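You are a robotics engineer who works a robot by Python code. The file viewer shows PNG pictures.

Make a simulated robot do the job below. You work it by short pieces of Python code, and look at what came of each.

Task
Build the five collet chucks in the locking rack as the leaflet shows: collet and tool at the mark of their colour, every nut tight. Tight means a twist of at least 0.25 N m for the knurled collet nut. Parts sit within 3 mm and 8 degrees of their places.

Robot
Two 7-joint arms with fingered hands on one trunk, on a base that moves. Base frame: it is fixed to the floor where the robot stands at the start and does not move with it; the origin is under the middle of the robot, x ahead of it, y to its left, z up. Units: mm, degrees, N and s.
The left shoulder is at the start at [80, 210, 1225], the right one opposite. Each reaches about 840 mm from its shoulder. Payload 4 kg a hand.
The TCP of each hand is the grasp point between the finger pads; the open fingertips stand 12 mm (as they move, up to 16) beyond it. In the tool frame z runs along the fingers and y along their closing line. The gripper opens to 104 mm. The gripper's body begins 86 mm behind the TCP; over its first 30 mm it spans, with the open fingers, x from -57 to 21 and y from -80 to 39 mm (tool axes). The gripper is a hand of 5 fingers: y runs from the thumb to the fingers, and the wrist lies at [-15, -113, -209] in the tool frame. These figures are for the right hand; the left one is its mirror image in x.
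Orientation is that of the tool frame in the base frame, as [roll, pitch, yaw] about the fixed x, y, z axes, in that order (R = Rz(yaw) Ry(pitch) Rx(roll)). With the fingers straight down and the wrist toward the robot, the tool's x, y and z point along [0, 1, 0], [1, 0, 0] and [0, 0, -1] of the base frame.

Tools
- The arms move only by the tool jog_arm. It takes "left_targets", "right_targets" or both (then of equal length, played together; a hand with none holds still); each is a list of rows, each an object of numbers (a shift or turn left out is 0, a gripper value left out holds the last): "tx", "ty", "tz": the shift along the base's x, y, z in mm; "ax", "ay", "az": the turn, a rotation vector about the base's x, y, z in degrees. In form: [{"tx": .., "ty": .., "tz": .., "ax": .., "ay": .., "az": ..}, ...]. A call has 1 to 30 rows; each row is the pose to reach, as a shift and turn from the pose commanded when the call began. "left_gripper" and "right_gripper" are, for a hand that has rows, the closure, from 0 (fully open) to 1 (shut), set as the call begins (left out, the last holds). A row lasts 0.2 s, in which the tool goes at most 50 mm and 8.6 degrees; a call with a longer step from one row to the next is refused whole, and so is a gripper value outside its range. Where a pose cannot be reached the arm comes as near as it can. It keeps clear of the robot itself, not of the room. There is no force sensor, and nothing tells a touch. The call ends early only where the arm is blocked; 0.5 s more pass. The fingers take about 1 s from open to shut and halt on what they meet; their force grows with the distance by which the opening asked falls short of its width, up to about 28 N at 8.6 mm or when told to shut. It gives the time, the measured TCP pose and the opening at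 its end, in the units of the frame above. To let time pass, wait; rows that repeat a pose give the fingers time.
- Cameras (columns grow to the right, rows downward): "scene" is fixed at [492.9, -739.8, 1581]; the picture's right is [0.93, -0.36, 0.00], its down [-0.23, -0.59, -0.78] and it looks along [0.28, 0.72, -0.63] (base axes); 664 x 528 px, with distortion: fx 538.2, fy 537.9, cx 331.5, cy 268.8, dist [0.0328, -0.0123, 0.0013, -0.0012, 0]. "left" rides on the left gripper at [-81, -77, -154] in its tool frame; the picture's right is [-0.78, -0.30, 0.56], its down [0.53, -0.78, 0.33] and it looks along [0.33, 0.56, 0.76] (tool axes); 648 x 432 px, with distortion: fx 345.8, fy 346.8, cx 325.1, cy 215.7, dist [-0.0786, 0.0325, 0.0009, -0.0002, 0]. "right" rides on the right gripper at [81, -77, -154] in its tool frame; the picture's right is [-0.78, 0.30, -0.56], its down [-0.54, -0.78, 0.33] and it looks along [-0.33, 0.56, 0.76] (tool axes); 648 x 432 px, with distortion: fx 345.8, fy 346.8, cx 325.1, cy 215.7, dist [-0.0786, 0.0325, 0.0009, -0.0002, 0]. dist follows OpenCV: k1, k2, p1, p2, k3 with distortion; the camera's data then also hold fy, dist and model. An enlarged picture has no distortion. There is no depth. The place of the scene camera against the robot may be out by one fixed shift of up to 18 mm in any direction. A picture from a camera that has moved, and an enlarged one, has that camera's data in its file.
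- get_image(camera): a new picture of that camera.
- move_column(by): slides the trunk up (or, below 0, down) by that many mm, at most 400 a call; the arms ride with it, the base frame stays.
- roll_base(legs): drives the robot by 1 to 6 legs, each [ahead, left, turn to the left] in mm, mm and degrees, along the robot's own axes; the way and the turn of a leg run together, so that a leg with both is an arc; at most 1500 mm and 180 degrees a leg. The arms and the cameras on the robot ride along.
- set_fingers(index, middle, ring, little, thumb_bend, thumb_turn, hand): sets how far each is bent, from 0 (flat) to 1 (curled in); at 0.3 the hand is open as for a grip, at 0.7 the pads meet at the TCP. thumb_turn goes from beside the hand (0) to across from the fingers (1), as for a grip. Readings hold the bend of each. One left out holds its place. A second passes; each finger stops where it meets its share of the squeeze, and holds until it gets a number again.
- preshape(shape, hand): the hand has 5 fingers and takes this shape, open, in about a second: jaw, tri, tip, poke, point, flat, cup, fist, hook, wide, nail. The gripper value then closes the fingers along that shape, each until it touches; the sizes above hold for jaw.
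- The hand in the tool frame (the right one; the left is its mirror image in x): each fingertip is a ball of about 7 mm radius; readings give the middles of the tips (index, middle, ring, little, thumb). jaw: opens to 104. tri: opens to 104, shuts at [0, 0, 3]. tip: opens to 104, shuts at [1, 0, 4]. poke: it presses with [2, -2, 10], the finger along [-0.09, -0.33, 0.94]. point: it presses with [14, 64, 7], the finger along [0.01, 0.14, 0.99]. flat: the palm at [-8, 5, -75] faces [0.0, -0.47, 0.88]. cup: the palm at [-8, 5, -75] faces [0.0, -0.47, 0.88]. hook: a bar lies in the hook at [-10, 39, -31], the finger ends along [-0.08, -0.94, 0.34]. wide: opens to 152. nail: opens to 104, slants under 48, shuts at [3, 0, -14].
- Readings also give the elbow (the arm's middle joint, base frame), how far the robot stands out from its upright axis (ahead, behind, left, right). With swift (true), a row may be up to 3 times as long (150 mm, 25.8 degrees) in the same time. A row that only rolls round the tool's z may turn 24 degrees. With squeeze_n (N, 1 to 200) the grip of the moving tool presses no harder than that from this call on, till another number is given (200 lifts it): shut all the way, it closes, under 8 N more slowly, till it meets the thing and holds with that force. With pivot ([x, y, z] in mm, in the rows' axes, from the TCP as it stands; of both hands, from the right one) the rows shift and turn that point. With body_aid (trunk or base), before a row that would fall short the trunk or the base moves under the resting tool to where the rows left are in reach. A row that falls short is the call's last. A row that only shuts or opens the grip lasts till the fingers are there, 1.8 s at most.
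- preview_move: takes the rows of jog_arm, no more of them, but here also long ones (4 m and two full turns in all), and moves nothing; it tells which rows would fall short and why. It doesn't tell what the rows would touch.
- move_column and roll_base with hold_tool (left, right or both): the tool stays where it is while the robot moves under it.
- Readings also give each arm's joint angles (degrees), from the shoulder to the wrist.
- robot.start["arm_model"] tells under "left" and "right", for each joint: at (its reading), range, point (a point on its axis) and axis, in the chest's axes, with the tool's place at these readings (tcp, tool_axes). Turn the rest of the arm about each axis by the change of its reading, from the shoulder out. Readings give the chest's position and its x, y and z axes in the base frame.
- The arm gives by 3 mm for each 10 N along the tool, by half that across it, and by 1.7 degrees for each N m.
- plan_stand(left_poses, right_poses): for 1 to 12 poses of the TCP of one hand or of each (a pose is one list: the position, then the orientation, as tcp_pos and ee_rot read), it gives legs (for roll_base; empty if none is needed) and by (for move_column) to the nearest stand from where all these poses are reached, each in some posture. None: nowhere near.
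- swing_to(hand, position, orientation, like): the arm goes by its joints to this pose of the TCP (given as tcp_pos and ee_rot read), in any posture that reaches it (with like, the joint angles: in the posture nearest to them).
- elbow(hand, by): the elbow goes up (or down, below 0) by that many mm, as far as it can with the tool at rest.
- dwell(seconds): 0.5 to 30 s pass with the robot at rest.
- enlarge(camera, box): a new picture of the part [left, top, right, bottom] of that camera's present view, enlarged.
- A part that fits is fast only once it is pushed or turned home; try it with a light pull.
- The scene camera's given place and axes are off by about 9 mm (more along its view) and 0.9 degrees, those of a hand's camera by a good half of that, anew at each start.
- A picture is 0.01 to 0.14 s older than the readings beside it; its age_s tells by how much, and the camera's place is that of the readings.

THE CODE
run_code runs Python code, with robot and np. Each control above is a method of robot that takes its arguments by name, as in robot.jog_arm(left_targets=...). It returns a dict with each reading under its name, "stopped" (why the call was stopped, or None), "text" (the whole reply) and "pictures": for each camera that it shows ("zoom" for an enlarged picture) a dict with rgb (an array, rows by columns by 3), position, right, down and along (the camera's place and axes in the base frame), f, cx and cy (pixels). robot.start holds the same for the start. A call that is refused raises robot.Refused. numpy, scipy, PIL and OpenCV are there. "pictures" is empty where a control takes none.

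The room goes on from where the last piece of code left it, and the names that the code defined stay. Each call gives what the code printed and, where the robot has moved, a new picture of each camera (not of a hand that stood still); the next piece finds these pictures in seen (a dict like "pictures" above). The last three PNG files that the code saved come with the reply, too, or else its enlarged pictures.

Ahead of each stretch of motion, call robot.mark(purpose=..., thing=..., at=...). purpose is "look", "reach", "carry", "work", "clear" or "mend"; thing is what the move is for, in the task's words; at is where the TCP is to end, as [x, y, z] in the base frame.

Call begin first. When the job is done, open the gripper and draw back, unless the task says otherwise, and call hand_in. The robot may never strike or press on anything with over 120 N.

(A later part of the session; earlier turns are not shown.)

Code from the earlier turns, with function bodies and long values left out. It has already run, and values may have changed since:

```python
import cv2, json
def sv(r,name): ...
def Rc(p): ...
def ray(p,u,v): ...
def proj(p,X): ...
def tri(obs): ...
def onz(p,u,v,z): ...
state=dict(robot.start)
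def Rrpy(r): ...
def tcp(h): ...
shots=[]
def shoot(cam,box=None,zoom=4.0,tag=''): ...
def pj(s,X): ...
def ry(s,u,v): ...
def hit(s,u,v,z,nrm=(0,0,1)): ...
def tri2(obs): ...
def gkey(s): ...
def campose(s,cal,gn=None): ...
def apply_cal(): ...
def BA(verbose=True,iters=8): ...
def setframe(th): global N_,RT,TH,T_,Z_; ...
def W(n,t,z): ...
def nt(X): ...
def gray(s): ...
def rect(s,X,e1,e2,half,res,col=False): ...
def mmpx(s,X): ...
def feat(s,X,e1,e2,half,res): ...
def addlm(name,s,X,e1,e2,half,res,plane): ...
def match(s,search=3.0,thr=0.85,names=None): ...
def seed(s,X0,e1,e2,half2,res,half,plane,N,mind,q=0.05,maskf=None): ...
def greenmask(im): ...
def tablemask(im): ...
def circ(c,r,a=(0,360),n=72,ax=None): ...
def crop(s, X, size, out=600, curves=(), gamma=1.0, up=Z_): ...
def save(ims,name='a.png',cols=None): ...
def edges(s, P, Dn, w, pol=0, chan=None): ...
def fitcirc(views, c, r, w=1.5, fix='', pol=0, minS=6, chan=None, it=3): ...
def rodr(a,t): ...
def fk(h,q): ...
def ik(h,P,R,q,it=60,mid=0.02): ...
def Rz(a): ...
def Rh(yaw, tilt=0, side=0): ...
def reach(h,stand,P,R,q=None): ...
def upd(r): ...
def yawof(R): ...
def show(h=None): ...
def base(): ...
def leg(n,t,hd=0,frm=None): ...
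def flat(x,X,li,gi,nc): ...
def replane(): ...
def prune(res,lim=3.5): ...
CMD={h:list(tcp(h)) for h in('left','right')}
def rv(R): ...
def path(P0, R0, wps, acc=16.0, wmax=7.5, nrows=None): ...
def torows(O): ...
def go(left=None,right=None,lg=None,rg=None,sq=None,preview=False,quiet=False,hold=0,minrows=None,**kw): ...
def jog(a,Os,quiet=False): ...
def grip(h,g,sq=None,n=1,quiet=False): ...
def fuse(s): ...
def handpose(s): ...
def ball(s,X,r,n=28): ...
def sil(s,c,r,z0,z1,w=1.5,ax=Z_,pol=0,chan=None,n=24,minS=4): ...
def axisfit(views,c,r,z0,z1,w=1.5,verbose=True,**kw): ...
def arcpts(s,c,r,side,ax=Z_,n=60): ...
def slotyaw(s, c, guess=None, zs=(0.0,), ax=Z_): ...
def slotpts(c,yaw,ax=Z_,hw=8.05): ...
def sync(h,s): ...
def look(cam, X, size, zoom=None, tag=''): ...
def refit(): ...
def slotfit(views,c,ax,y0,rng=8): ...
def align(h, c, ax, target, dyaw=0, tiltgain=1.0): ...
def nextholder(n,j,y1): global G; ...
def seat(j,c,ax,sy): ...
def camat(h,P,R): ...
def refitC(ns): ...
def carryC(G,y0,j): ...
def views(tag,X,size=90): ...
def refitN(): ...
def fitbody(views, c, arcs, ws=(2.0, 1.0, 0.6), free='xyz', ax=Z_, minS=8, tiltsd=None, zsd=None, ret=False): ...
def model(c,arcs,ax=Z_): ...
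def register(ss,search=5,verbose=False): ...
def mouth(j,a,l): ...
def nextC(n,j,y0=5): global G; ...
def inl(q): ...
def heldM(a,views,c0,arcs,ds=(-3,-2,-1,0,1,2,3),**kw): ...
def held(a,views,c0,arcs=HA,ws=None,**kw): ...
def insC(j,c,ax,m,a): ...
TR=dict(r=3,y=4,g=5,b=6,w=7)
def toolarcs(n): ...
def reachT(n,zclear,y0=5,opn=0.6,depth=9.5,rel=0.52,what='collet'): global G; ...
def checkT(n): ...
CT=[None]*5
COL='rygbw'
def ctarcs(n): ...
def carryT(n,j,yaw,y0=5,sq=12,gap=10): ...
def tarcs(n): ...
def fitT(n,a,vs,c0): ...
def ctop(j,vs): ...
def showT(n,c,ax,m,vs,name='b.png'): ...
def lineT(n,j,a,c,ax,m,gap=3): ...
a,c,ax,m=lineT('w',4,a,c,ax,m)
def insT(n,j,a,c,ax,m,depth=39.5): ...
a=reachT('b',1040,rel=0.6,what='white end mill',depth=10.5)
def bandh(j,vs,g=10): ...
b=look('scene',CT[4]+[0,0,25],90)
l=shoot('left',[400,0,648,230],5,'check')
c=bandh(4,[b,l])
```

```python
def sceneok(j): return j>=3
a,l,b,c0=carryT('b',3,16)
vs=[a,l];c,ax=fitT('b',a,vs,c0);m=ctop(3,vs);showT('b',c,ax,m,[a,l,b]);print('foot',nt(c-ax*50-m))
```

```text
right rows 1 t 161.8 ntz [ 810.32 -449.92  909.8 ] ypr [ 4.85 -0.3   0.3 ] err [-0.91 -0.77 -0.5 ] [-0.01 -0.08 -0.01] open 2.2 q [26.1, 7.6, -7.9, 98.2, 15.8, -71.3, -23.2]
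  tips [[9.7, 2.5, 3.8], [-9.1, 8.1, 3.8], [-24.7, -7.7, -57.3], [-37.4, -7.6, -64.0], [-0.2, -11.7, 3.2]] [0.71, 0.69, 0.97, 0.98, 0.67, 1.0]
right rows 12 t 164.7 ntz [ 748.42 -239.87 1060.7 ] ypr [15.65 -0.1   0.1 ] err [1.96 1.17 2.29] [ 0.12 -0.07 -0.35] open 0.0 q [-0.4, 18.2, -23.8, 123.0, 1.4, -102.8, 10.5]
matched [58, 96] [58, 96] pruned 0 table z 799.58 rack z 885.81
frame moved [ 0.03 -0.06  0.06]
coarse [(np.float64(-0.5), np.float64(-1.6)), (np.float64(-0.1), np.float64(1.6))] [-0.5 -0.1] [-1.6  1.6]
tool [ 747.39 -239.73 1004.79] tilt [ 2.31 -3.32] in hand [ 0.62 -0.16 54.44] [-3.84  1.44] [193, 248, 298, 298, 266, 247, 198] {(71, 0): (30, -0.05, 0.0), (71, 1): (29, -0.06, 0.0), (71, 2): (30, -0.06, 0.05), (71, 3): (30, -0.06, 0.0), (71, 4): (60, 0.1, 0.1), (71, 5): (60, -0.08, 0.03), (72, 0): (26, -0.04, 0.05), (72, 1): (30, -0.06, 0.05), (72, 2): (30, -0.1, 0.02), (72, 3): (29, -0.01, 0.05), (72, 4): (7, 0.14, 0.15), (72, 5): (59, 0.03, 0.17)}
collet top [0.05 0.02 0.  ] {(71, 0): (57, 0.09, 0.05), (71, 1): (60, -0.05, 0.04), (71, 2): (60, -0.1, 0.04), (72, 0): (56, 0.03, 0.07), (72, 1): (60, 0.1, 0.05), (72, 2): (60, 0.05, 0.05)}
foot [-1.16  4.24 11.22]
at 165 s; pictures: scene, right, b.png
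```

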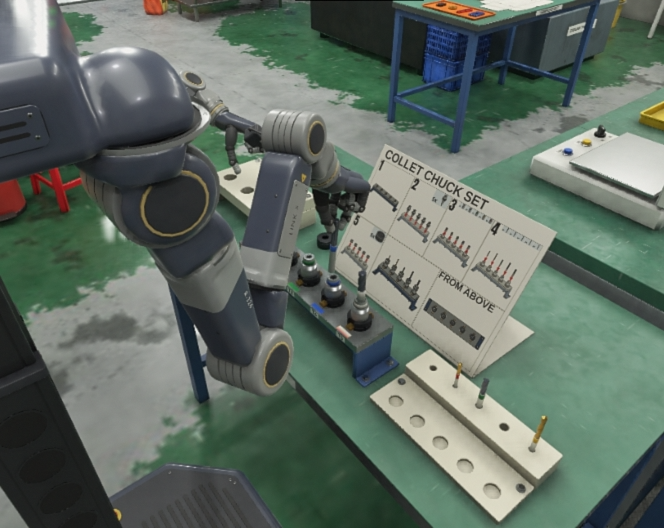

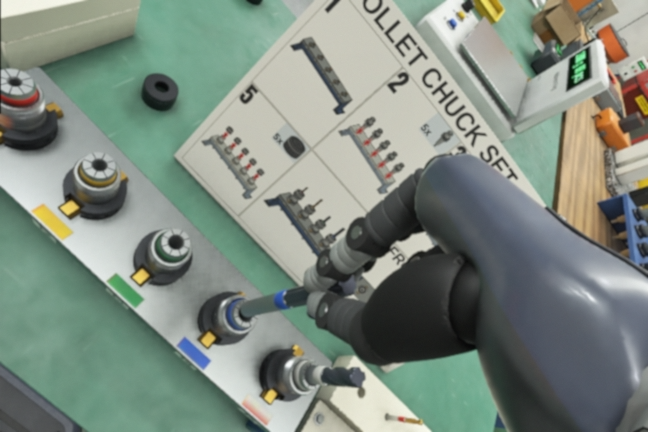

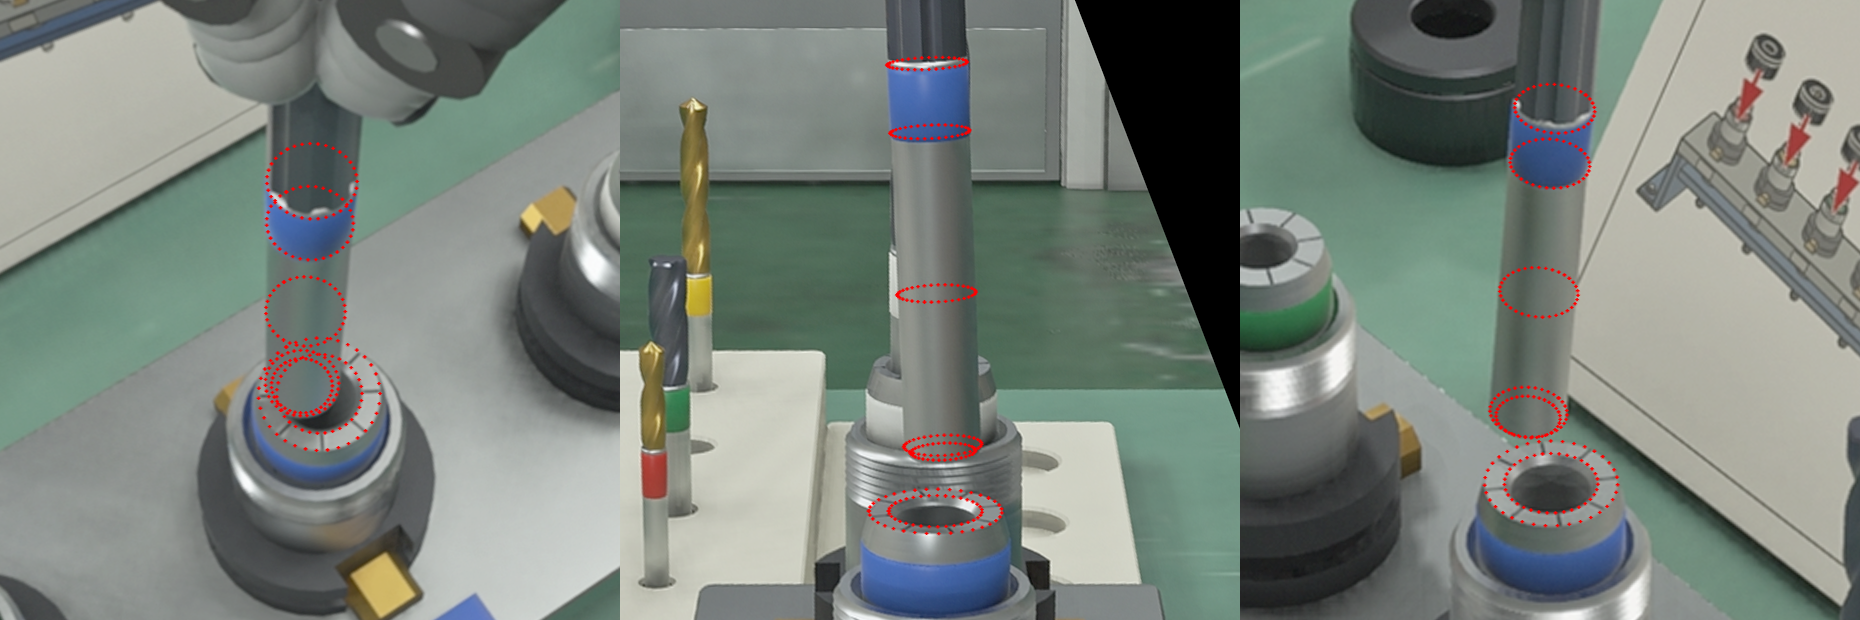

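```python
a,c,ax,m=lineT('b',3,a,c,ax,m)
f=c-ax*50-m
if np.hypot(*f[:2])<1.2 and np.degrees(np.arccos(ax[2]))<2: h_=insT('b',3,a,c,ax,m)
```

```text
sync right [1.14 0.74 0.81] [ 0.02 -0.12 -0.31]
right rows 5 t 166.8 ntz [ 744.09 -239.71 1050.9 ] ypr [15.75 -1.4  -3.9 ] err [-0.48 -1.22 -0.14] [-0.07  0.03 -0.  ] open 0.0 q [-1.4, 15.3, -26.5, 123.7, -4.7, -100.4, 9.8]
matched [58, 97] [59, 96] pruned 0 table z 799.56 rack z 885.79
frame moved [-0.02 -0.01 -0.02]
hand vs cmd [-0.54 -1.74 -0.32]
coarse [(np.float64(0.5), np.float64(1.2)), (np.float64(-0.5), np.float64(-1.7)), (np.float64(3.0), np.float64(-0.6))] [ 1.   -1.3   2.34] [ 0.31 -0.28  0.57]
tool [ 747.84 -242.71  998.66] tilt [ 0.9  -0.67] in hand [ 0.12  1.78 52.24] [-4.77  2.02] [146, 149, 197, 172, 197, 198, 191] {(74, 0): (30, 0.02, 0.07), (74, 1): (2, 0.3, 0.0), (74, 2): (30, 0.02, 0.1), (74, 3): (30, 0.2, 0.1), (74, 4): (60, 0.03, 0.08), (74, 5): (10, -0.19, 0.16), (75, 0): (18, 0.04, 0.06), (75, 1): (9, 0.01, 0.1), (75, 2): (19, -0.04, 0.09), (75, 3): (8, -0.15, 0.13), (75, 4): (6, 0.12, 0.09), (75, 5): (6, -0.11, 0.17), (76, 0): (20, -0.03, 0.13), (76, 1): (12, -0.06, 0.1), (76, 2): (14, 0.02, 0.04), (76, 3): (7, 0.01, 0.2), (76, 4): (8, -0.04, 0.12), (76, 5): (26, -0.06, 0.12)}
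collet top [-0.06 -0.01  0.  ] {(74, 0): (39, 0.0, 0.04), (74, 1): (32, -0.05, 0.03), (74, 2): (5, -0.0, 0.05), (75, 0): (49, 0.05, 0.05), (75, 1): (60, 0.1, 0.05), (75, 2): (60, 0.0, 0.05), (76, 0): (55, 0.05, 0.05), (76, 1): (60, 0.05, 0.05), (76, 2): (60, 0.0, 0.05)}
foot [ 0.65 -1.02  4.99]
at 167 s; pictures: scene, right, b.png
```

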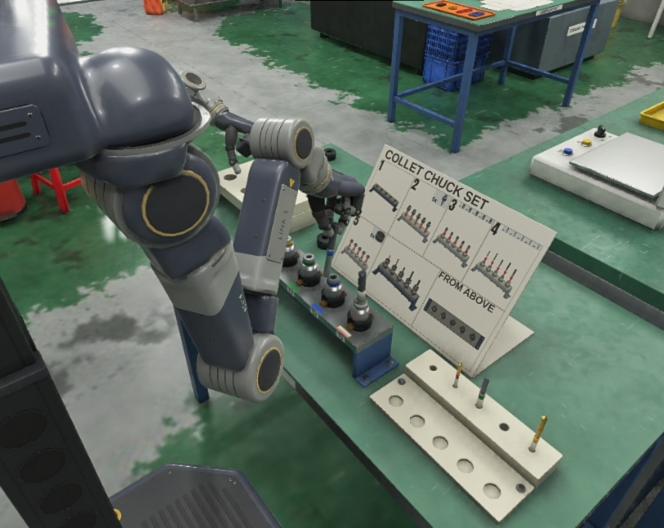

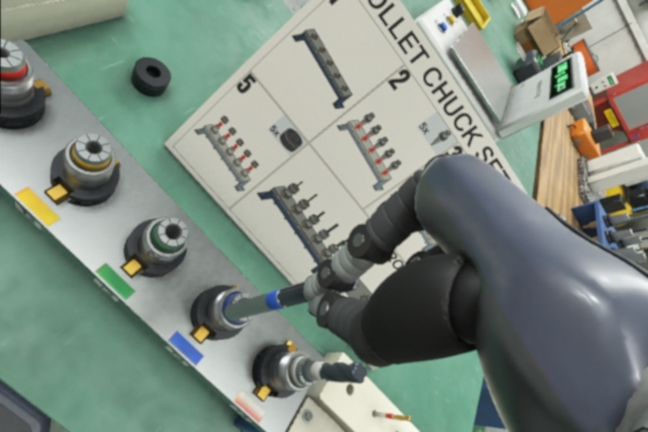

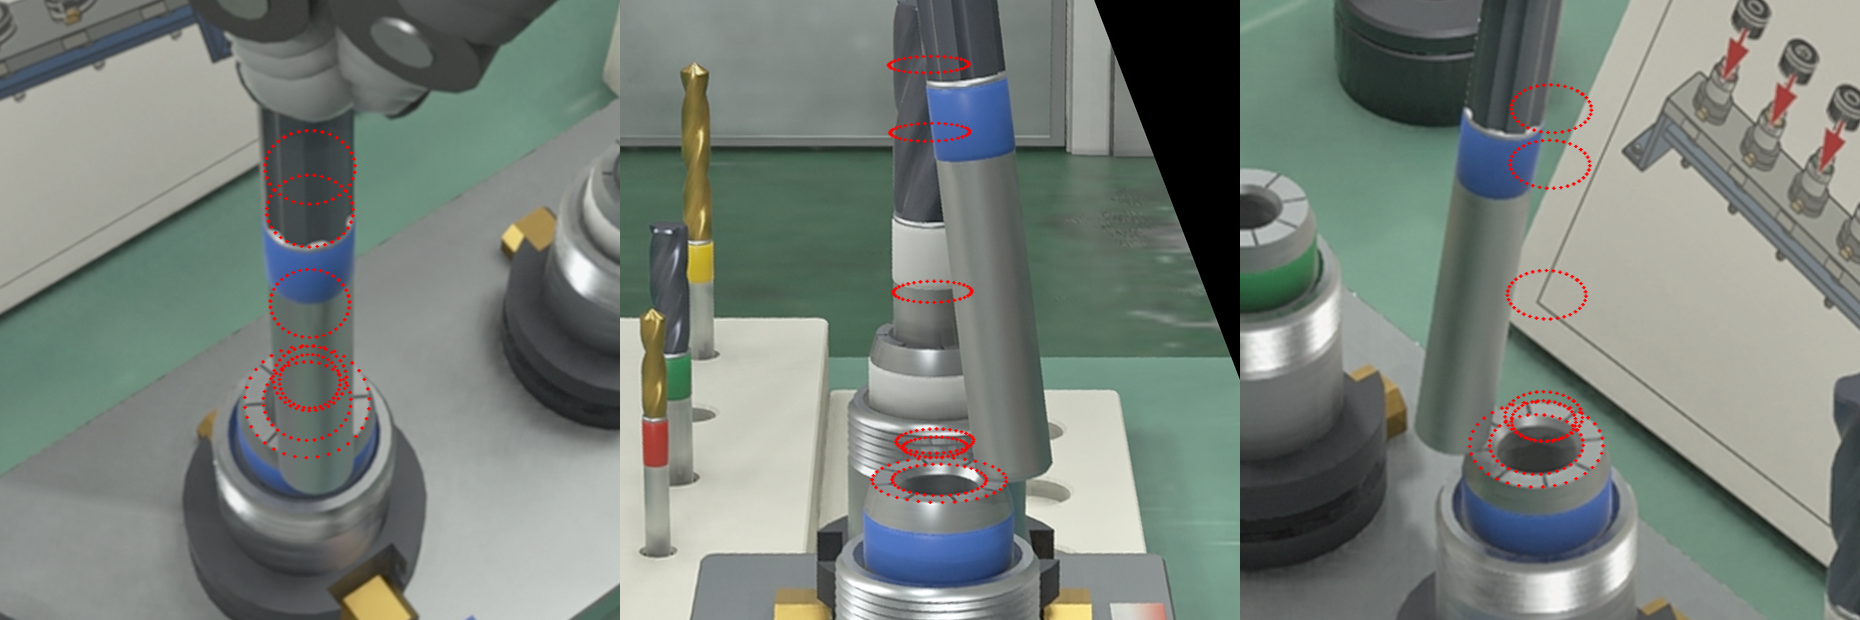

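```python
print(state['right_fingertips'],state['right_bend'])
b=look('scene',CMD['right'][0]-[0,0,45],150)
l=shots[75];P,R=handpose(a)
def guessT(obs):
    # obs: per view (shot, band centre uv, foot centre uv)
    B=tri2([(s,*u) for s,u,_ in obs]);F=tri2([(s,*u) for s,_,u in obs]);print(nt(B[0]),B[1],nt(F[0]),F[1]);ax=B[0]-F[0];return B[0],ax/np.linalg.norm(ax)
v=[crop(s,c-[0,0,28],95,620) for s in (a,l,shots[76])]
cg,axg=guessT([(v[0],(311,265),(317,460)),(v[1],(977-620,152),(1016-620,468)),(v[2],(1494-1240,178),(1455-1240,437))])
def refT(n,a,vs,c,ax):
    os_=[fitbody(vs,c+ax*d,tarcs(n),free='xyzab',ax=ax,minS=5,ws=(1.2,0.8,0.5)) for d in(-2,-1,0,1,2)];c,ax,q=max(os_,key=lambda o:inl(o[2]));P,R=handpose(a)
    print('tool',nt(c),'tilt',np.degrees(nt(ax)[:2]),'in hand',R.T@(c-P),np.degrees(R.T@ax)[:2],'at grip',R.T@(c+ax*(P-c)[2]-P),round(inl(q)));return c,ax
c,ax=refT('b',a,[a,l,b],cg,axg);showT('b',c,ax,m,[a,l,b]);print('foot',nt(c-ax*50-m))
save([crop(s,P,70,700,[],0.6) for s in (a,b)],'a.png')
```

```text
[[7.5, -6.1, 1.1], [-7.8, 10.4, 4.6], [-25.6, -4.7, -64.5], [-37.2, -5.2, -70.2], [0.3, -9.3, 2.2]] [0.72, 0.67, 1.0, 1.0, 0.68, 1.0]
[ 740.92 -238.24  996.75] [0.44, 0.24, 0.2] [ 734.86 -235.3   947.49] [0.28, 0.26, 0.16]
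tool [ 741.17 -237.68  996.69] tilt [ 7.49 -3.43] in hand [ 6.88 -3.32 53.63] [-9.16  7.61] at grip [-1.76  3.86  0.77] 432
foot [-11.78   6.42   3.53]
at 167 s; pictures: b.png, a.png
```

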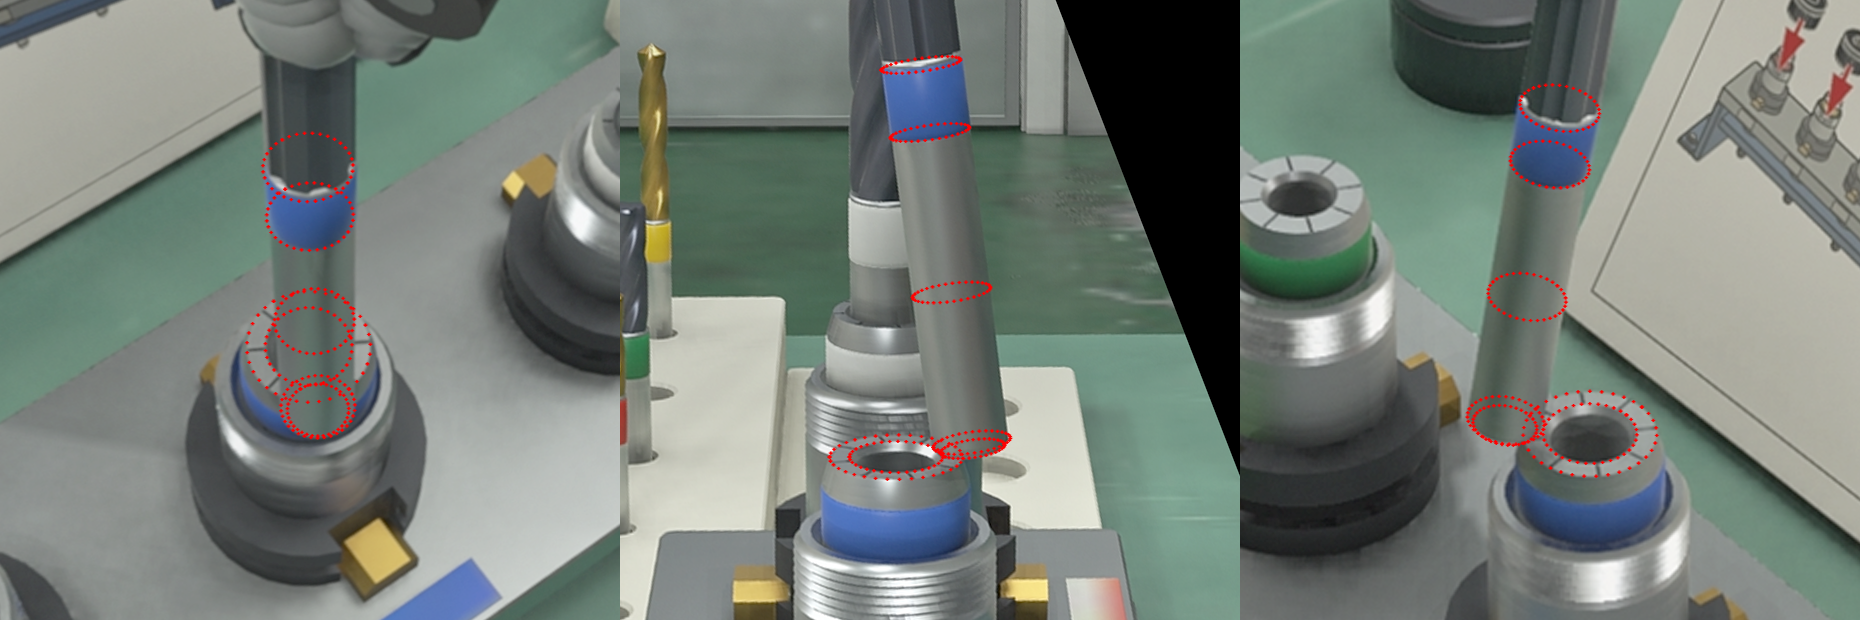

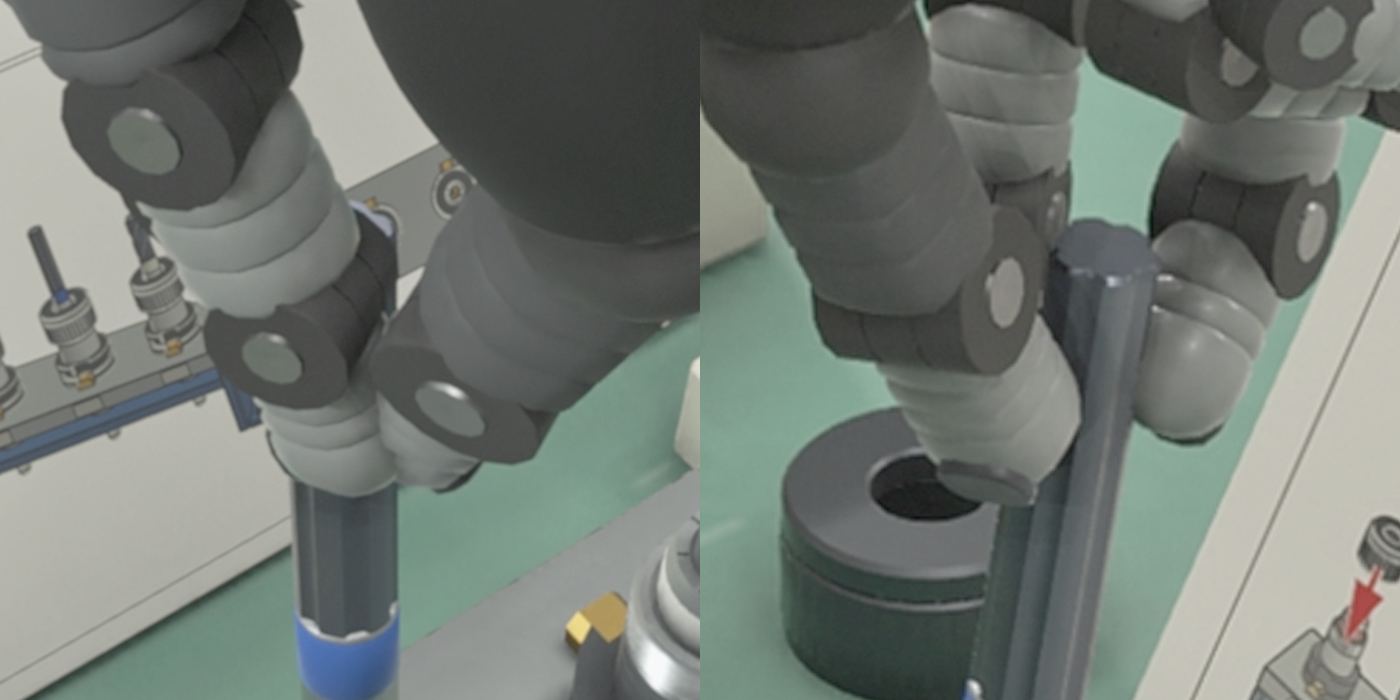

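```python
robot.mark(purpose='mend',thing='blue reamer',at=(CT[3]+[0,0,106]).tolist())
a,c,ax,m=lineT('b',3,a,c,ax,m,gap=2.5);print(state['right_fingertips'])
```

```text
sync right [-0.54 -1.74 -0.32] [-0.07  0.08 -0.01]
right rows 9 t 169.1 ntz [ 743.31 -240.21 1050.4 ] ypr [16.36 -7.5  -9.18] err [1.11 0.21 0.22] [0.05 0.13 0.21] open 0.0 q [-2.7, 9.0, -30.1, 126.5, -14.9, -92.7, 8.7]
matched [74, 96] [74, 95] pruned 2 table z 799.72 rack z 885.95
frame moved [ 0.1  -0.04  0.15]
hand vs cmd [ 0.04  0.84 -0.15]
coarse [(np.float64(0.1), np.float64(-0.0)), (np.float64(-1.0), np.float64(-1.0)), (np.float64(3.0), np.float64(0.2))] [ 0.54 -1.7   2.41] [-0.25 -0.61  0.53]
tool [ 748.7  -242.44  996.27] tilt [ 2.44 -0.76] in hand [ 4.01 -1.65 54.05] [-10.32   9.54] [119, 129, 163, 263, 236, 192, 197] {(78, 0): (6, 0.09, 0.15), (78, 1): (26, -0.0, 0.02), (78, 2): (25, -0.27, 0.04), (78, 3): (30, 0.02, 0.02), (78, 4): (12, 0.02, 0.13), (78, 5): (60, -0.04, 0.06), (79, 1): (14, 0.12, 0.13), (79, 2): (7, 0.15, 0.08), (79, 3): (15, 0.15, 0.18), (79, 4): (41, 0.08, 0.08), (79, 5): (58, -0.06, 0.18), (80, 0): (10, 0.05, 0.1), (80, 1): (3, 0.06, 0.0), (80, 2): (9, -0.19, 0.08), (80, 3): (17, 0.09, 0.1), (80, 4): (48, -0.07, 0.01), (80, 5): (22, 0.0, 0.01)}
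collet top [-0.02 -0.03  0.  ] {(78, 0): (59, 0.05, 0.05), (78, 1): (60, -0.05, 0.0), (78, 2): (60, -0.1, 0.05), (79, 0): (58, 0.05, 0.05), (79, 1): (60, 0.1, 0.05), (79, 2): (60, 0.05, 0.05), (80, 0): (56, 0.1, 0.02), (80, 1): (60, 0.05, 0.05), (80, 2): (60, 0.0, 0.05)}
foot [ 0.03 -0.61  2.49]
[[8.3, -1.6, 1.8], [-8.6, 9.4, 3.8], [-25.6, -4.7, -64.5], [-37.2, -5.2, -70.2], [3.2, -8.3, 1.8]]
at 169 s; pictures: scene, right, b.png
```

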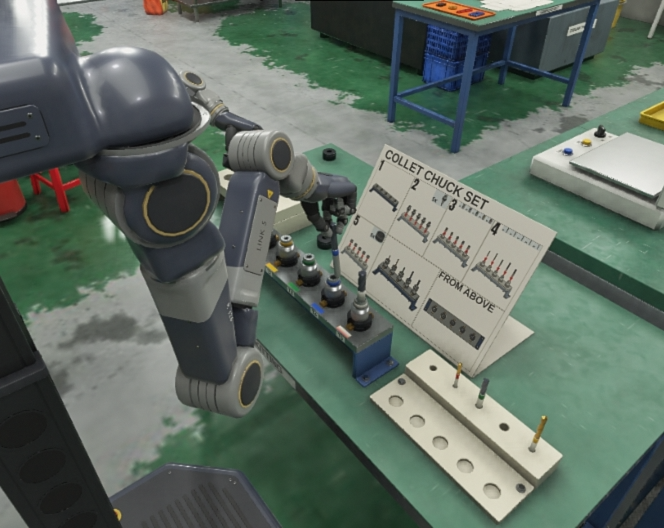

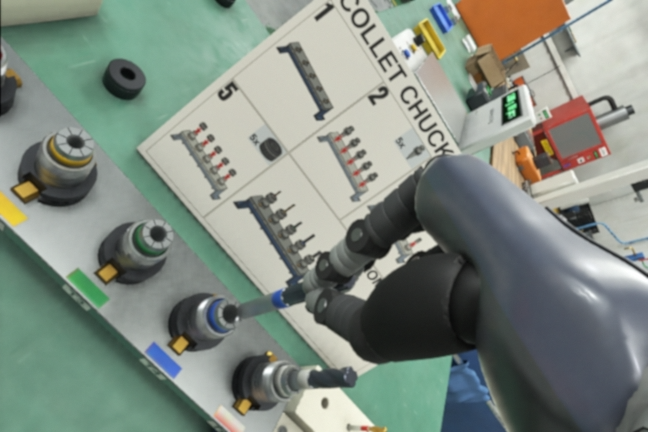

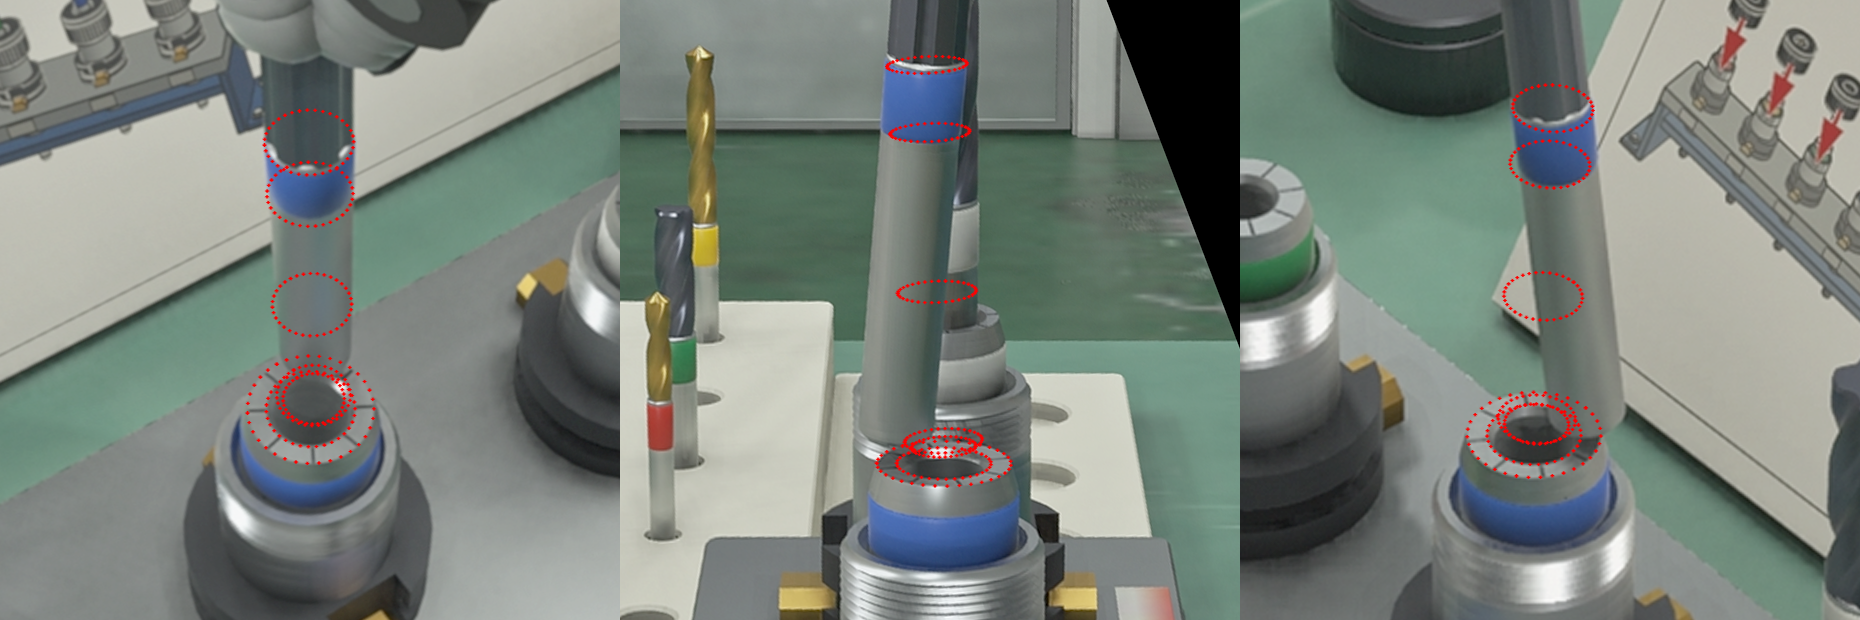

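```python
from scipy.ndimage import gaussian_filter1d as gf
def fitT(n,a,vs,c0,R0=9,R1=18):
    r=TR[n];cons=[]
    for s in vs:
        e=np.cross(c0-s['p'],Z_);e/=np.linalg.norm(e);zz=np.linspace(-44,8,53);ss=np.arange(-30,30.01,0.1)
        uv=pj(s,c0+zz[:,None,None]*Z_+ss[None,:,None]*e).astype(np.float32);v=cv2.remap(s['img'],uv[...,0],uv[...,1],cv2.INTER_CUBIC,borderMode=cv2.BORDER_REPLICATE).astype(np.float32)
        g=np.sqrt(np.minimum(np.linalg.norm(gf(v,2,axis=1,order=1),axis=2),5));o0,o1=np.meshgrid(np.arange(-R0,R0,0.15),np.arange(-R1,R1,0.15),indexing='ij')
        o=o0[...,None]+(o1-o0)[...,None]*(-zz/46);i=np.arange(len(zz));best=None
        for f in(0.96,1,1.04):
            sc=np.minimum(*[g[i,np.clip(np.round((o+sg*r*f+30)/0.1).astype(int),0,len(ss)-1)].mean(-1) for sg in(-1,1)]);kk=np.unravel_index(sc.argmax(),sc.shape)
            if best is None or sc[kk]>best[0]: best=(sc[kk],o0[kk],o1[kk])
        cons.append((e[:2],best[1],best[2]))
    A=np.array([c[0] for c in cons]);d0,d1=[np.linalg.lstsq(A,np.array([c[i] for c in cons]),rcond=None)[0] for i in(1,2)]
    print('coarse',np.array([c[1:] for c in cons]).T.round(1).tolist(),A@d0,A@d1)
    c=c0+np.r_[d0,0];ax=np.r_[d0-d1,46];ax/=np.linalg.norm(ax)
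    os_=[fitbody(vs,c+ax*d,tarcs(n),free='xyzab',ax=ax,minS=5,ws=(1.2,0.7,0.5)) for d in(-4,-3,-2,-1,0,1,2,3)];c,ax,q=max(os_,key=lambda o:inl(o[2]));P,R=handpose(a)
    global QT;QT=inl(q)/len(vs)
    print('tool',nt(c),'tilt',np.degrees(nt(ax)[:2]),'in hand',R.T@(c-P),np.degrees(R.T@ax)[:2],'at grip',R.T@(c+ax*((P-c)[2]-3)-P),'quality',round(QT));return c,ax
l=shots[79];P,R=handpose(a);b=look('scene',P-[0,0,45],150)
c,ax=fitT('b',a,[a,l,b],m+[0,0,52.5]);showT('b',c,ax,m,[a,l,b]);print('foot',nt(c-ax*50-m),state['right_bend'])
save([crop(s,P,70,700,[],0.6) for s in (a,b)],'a.png')
```

```text
coarse [[0.2, -3.6, 3.6], [1.2, -7.5, 8.1]] [-0.05 -3.29  3.86] [ 0.78 -6.83  8.67]
tool [ 749.75 -243.12  997.31] tilt [-3.78  3.72] in hand [ 2.92 -0.7  53.28] [-4.39  4.86] at grip [-0.89  3.52  3.89] quality 130
foot [ 6.51 -5.2   3.69] [0.71, 0.68, 1.0, 1.0, 0.68, 1.0]
at 169 s; pictures: b.png, a.png
```

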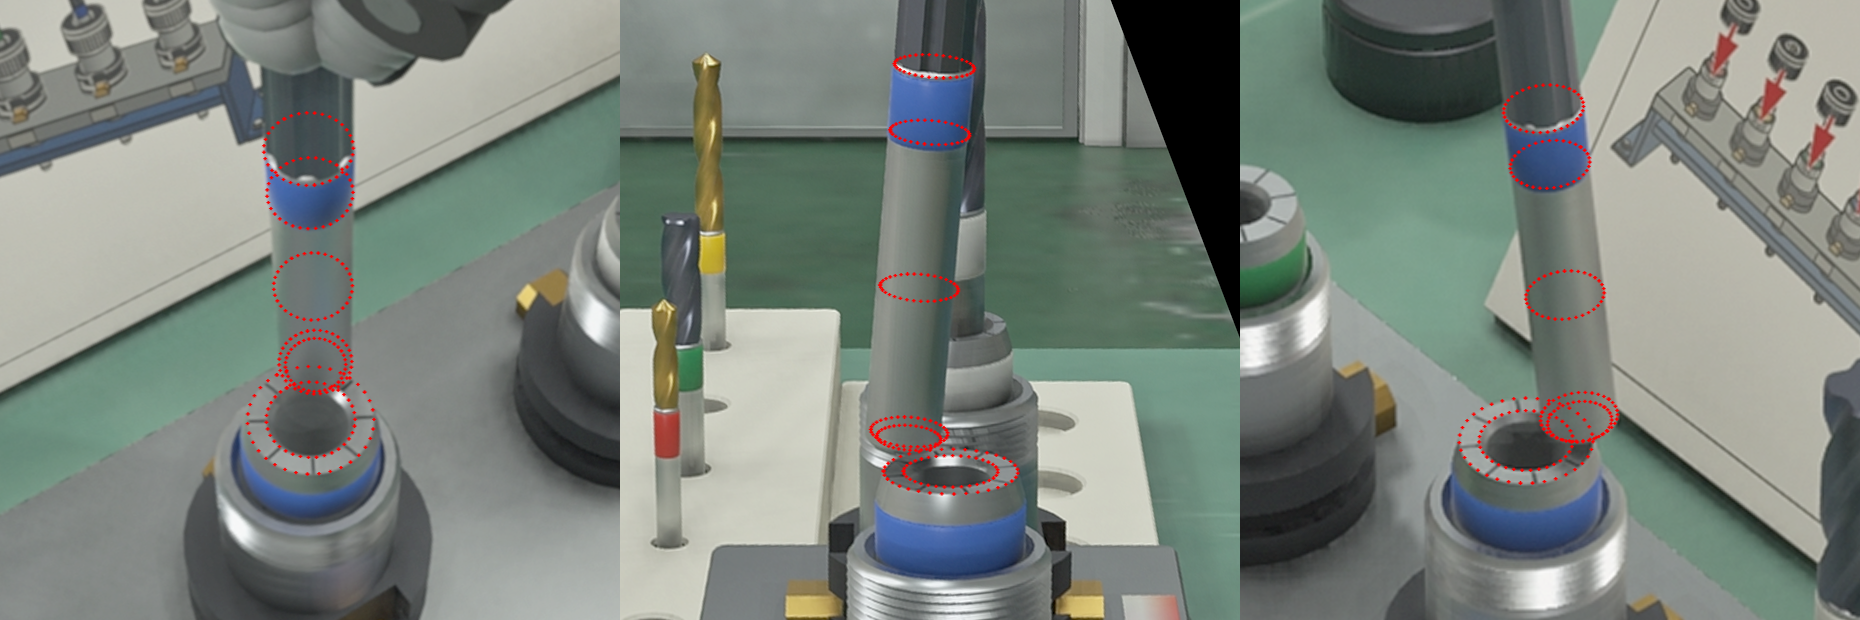

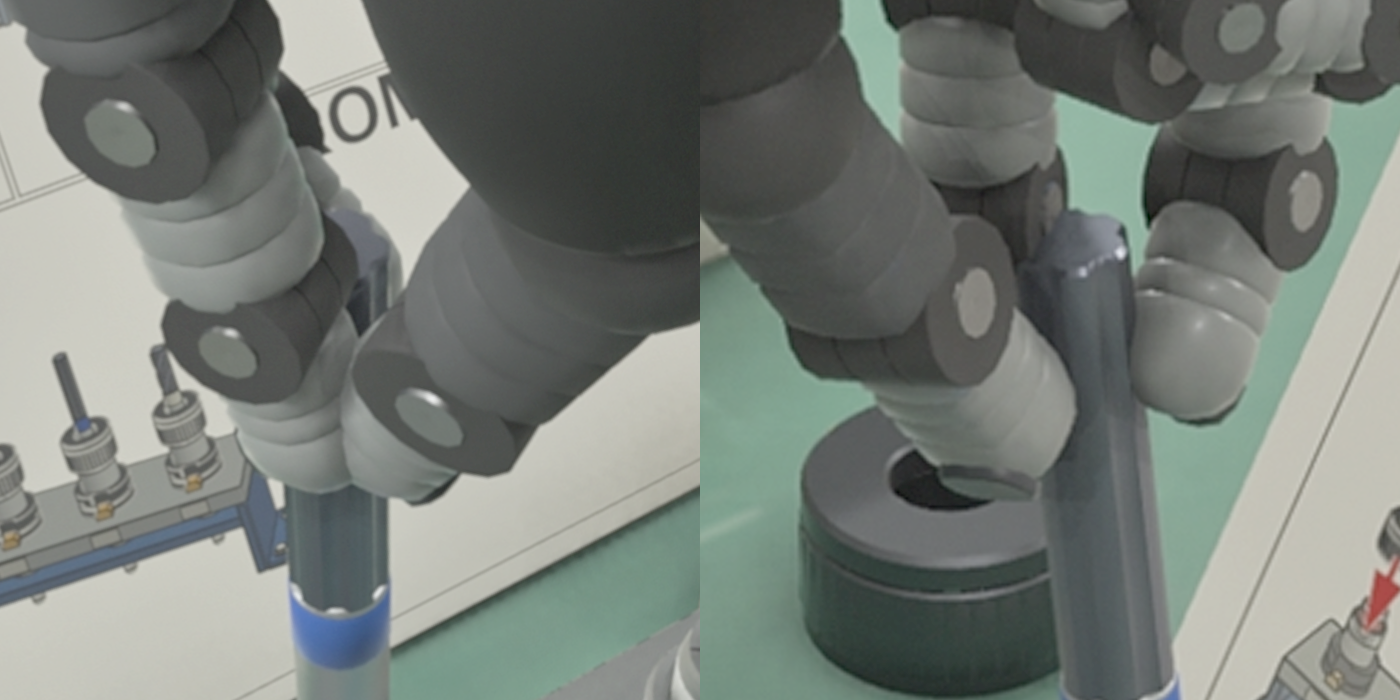

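```python
sync('right',a);P1,R1=align('right',c-ax*50,ax,m,tiltgain=0.6)
go(None,[(P1+[0,0,2.8],R1,10,0.8),(P1-[0,0,2.5],R1,5)])
print(state['right_fingertips'],state['right_bend'])
a,l=views('tool at T4',m);P,R=handpose(a);b=look('scene',P-[0,0,45],150)
c,ax=fitT('b',a,[a,l,b],m+[0,0,48]);showT('b',c,ax,m,[a,l,b]);print('foot',nt(c-ax*50-m))
```

```text
sync right [ 0.04  0.84 -0.15] [0.13 0.2  0.35]
right rows 3 t 170.1 ntz [ 738.07 -238.53 1047.1 ] ypr [16.24 -6.26 -6.34] err [-1.73 -0.13  2.73] [ 0.04 -0.35  0.07] open 0.6 q [-1.8, 9.0, -28.8, 126.4, -11.4, -93.2, 8.9]
[[9.5, -1.0, 3.3], [-7.6, 7.4, 4.1], [-25.6, -4.7, -64.5], [-37.2, -5.2, -70.2], [3.7, -8.0, 2.8]] [0.71, 0.69, 1.0, 1.0, 0.68, 1.0]
matched [69, 97] [69, 96] pruned 1 table z 799.63 rack z 885.84
frame moved [-0.1   0.02 -0.11]
coarse [[4.4, 3.9, -1.5], [8.8, 4.6, 0.9]] [ 4.31  3.96 -1.45] [8.8  4.72 0.96]
tool [ 742.62 -243.54  993.78] tilt [0.91 6.47] in hand [ 0.63 -4.26 53.7 ] [-0.39  8.87] at grip [0.29 3.57 3.73] quality 168
foot [-4.71 -8.01  0.27]
at 170 s; pictures: scene, b.png
```

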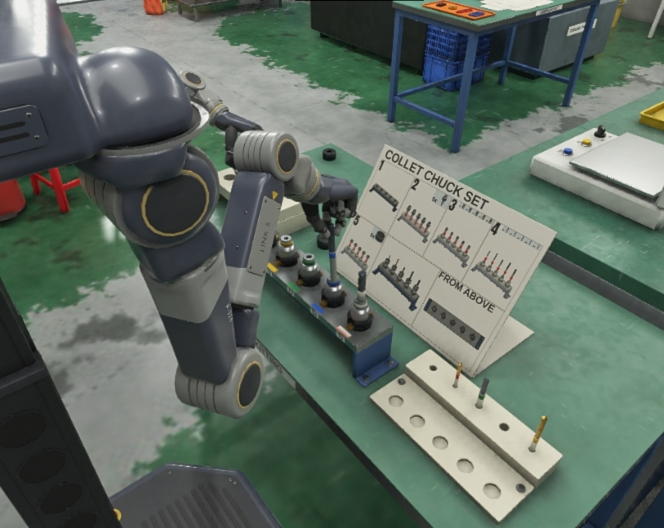

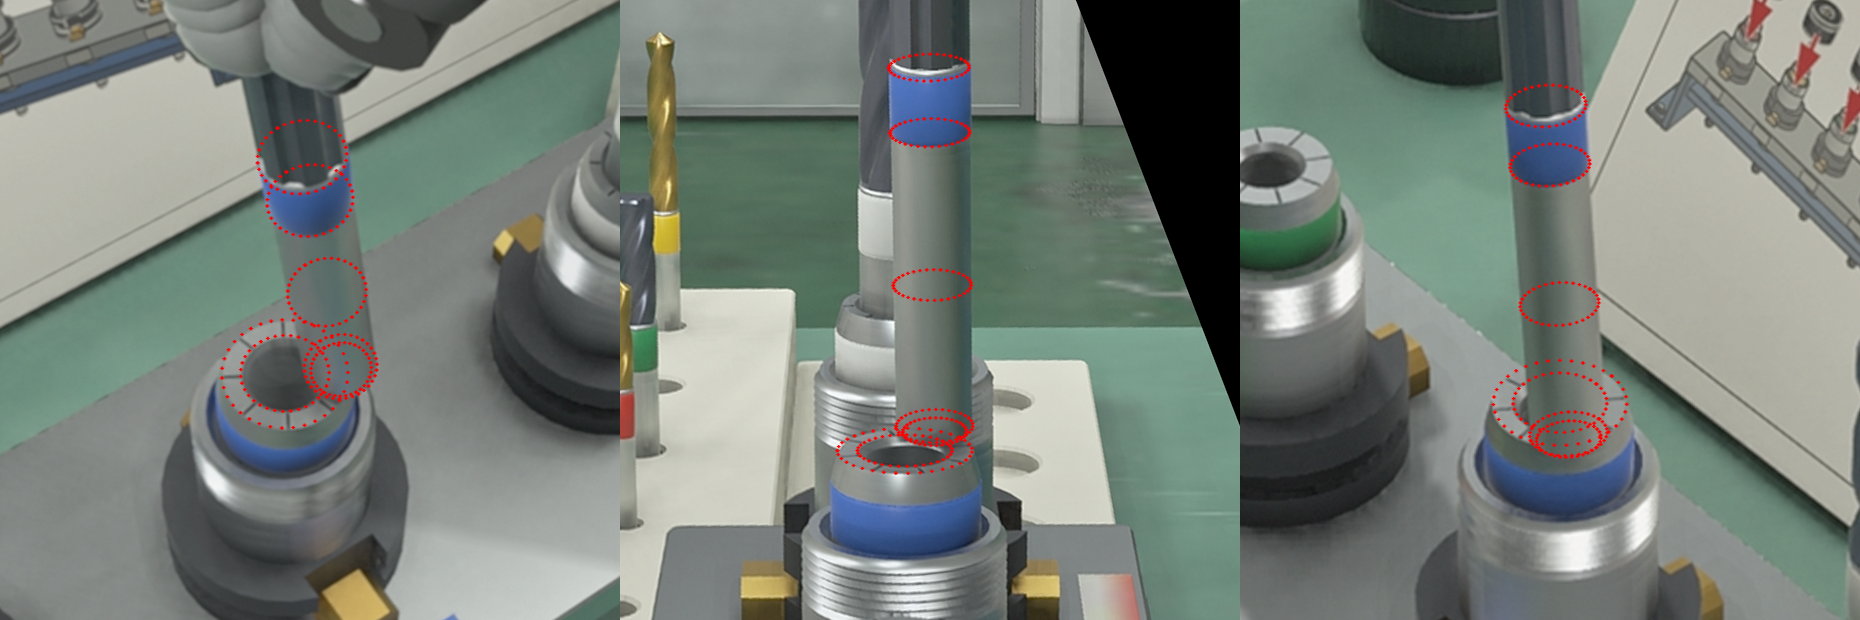

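```python
save([crop(s,P,70,600,[],0.6) for s in (a,b)],'c.png')
r=upd(robot.set_fingers(little=1.0,hand='right'));print(state['t'],state['right_fingertips'],state['right_bend'],state['right_opening'],state['right_shape'])
a,l=views('tool at T4',m);P,R=handpose(a);b=look('scene',P-[0,0,45],150);print(nt(P-CMD['right'][0]))
c,ax=fitT('b',a,[a,l,b],c);showT('b',c,ax,m,[a,l,b]);print('foot',nt(c-ax*50-m))
save([crop(s,P,70,600,[],0.6) for s in (a,b)],'a.png')
```

```text
171.4 [[9.5, 0.1, 3.5], [-9.3, 10.6, 4.6], [-25.6, -4.7, -64.5], [-36.2, -7.9, -67.9], [3.9, -6.0, 2.2]] [0.71, 0.67, 1.0, 1.0, 0.69, 1.0] 0.0 fingers
matched [66, 97] [67, 96] pruned 1 table z 799.65 rack z 885.86
frame moved [-0.03  0.01  0.01]
[ 0.31 -0.74  2.6 ]
coarse [[-0.4, -1.0, 1.2], [4.9, 0.6, 2.5]] [-0.38 -1.16  1.1 ] [4.85 0.76 2.68]
tool [ 743.82 -243.57  993.89] tilt [2.3  6.25] in hand [ 0.72 -3.43 53.28] [-1.01 10.1 ] at grip [-0.16  5.39  3.99] quality 168
foot [-4.72 -7.85  0.39]
at 171 s; pictures: scene, c.png, b.png, a.png
```

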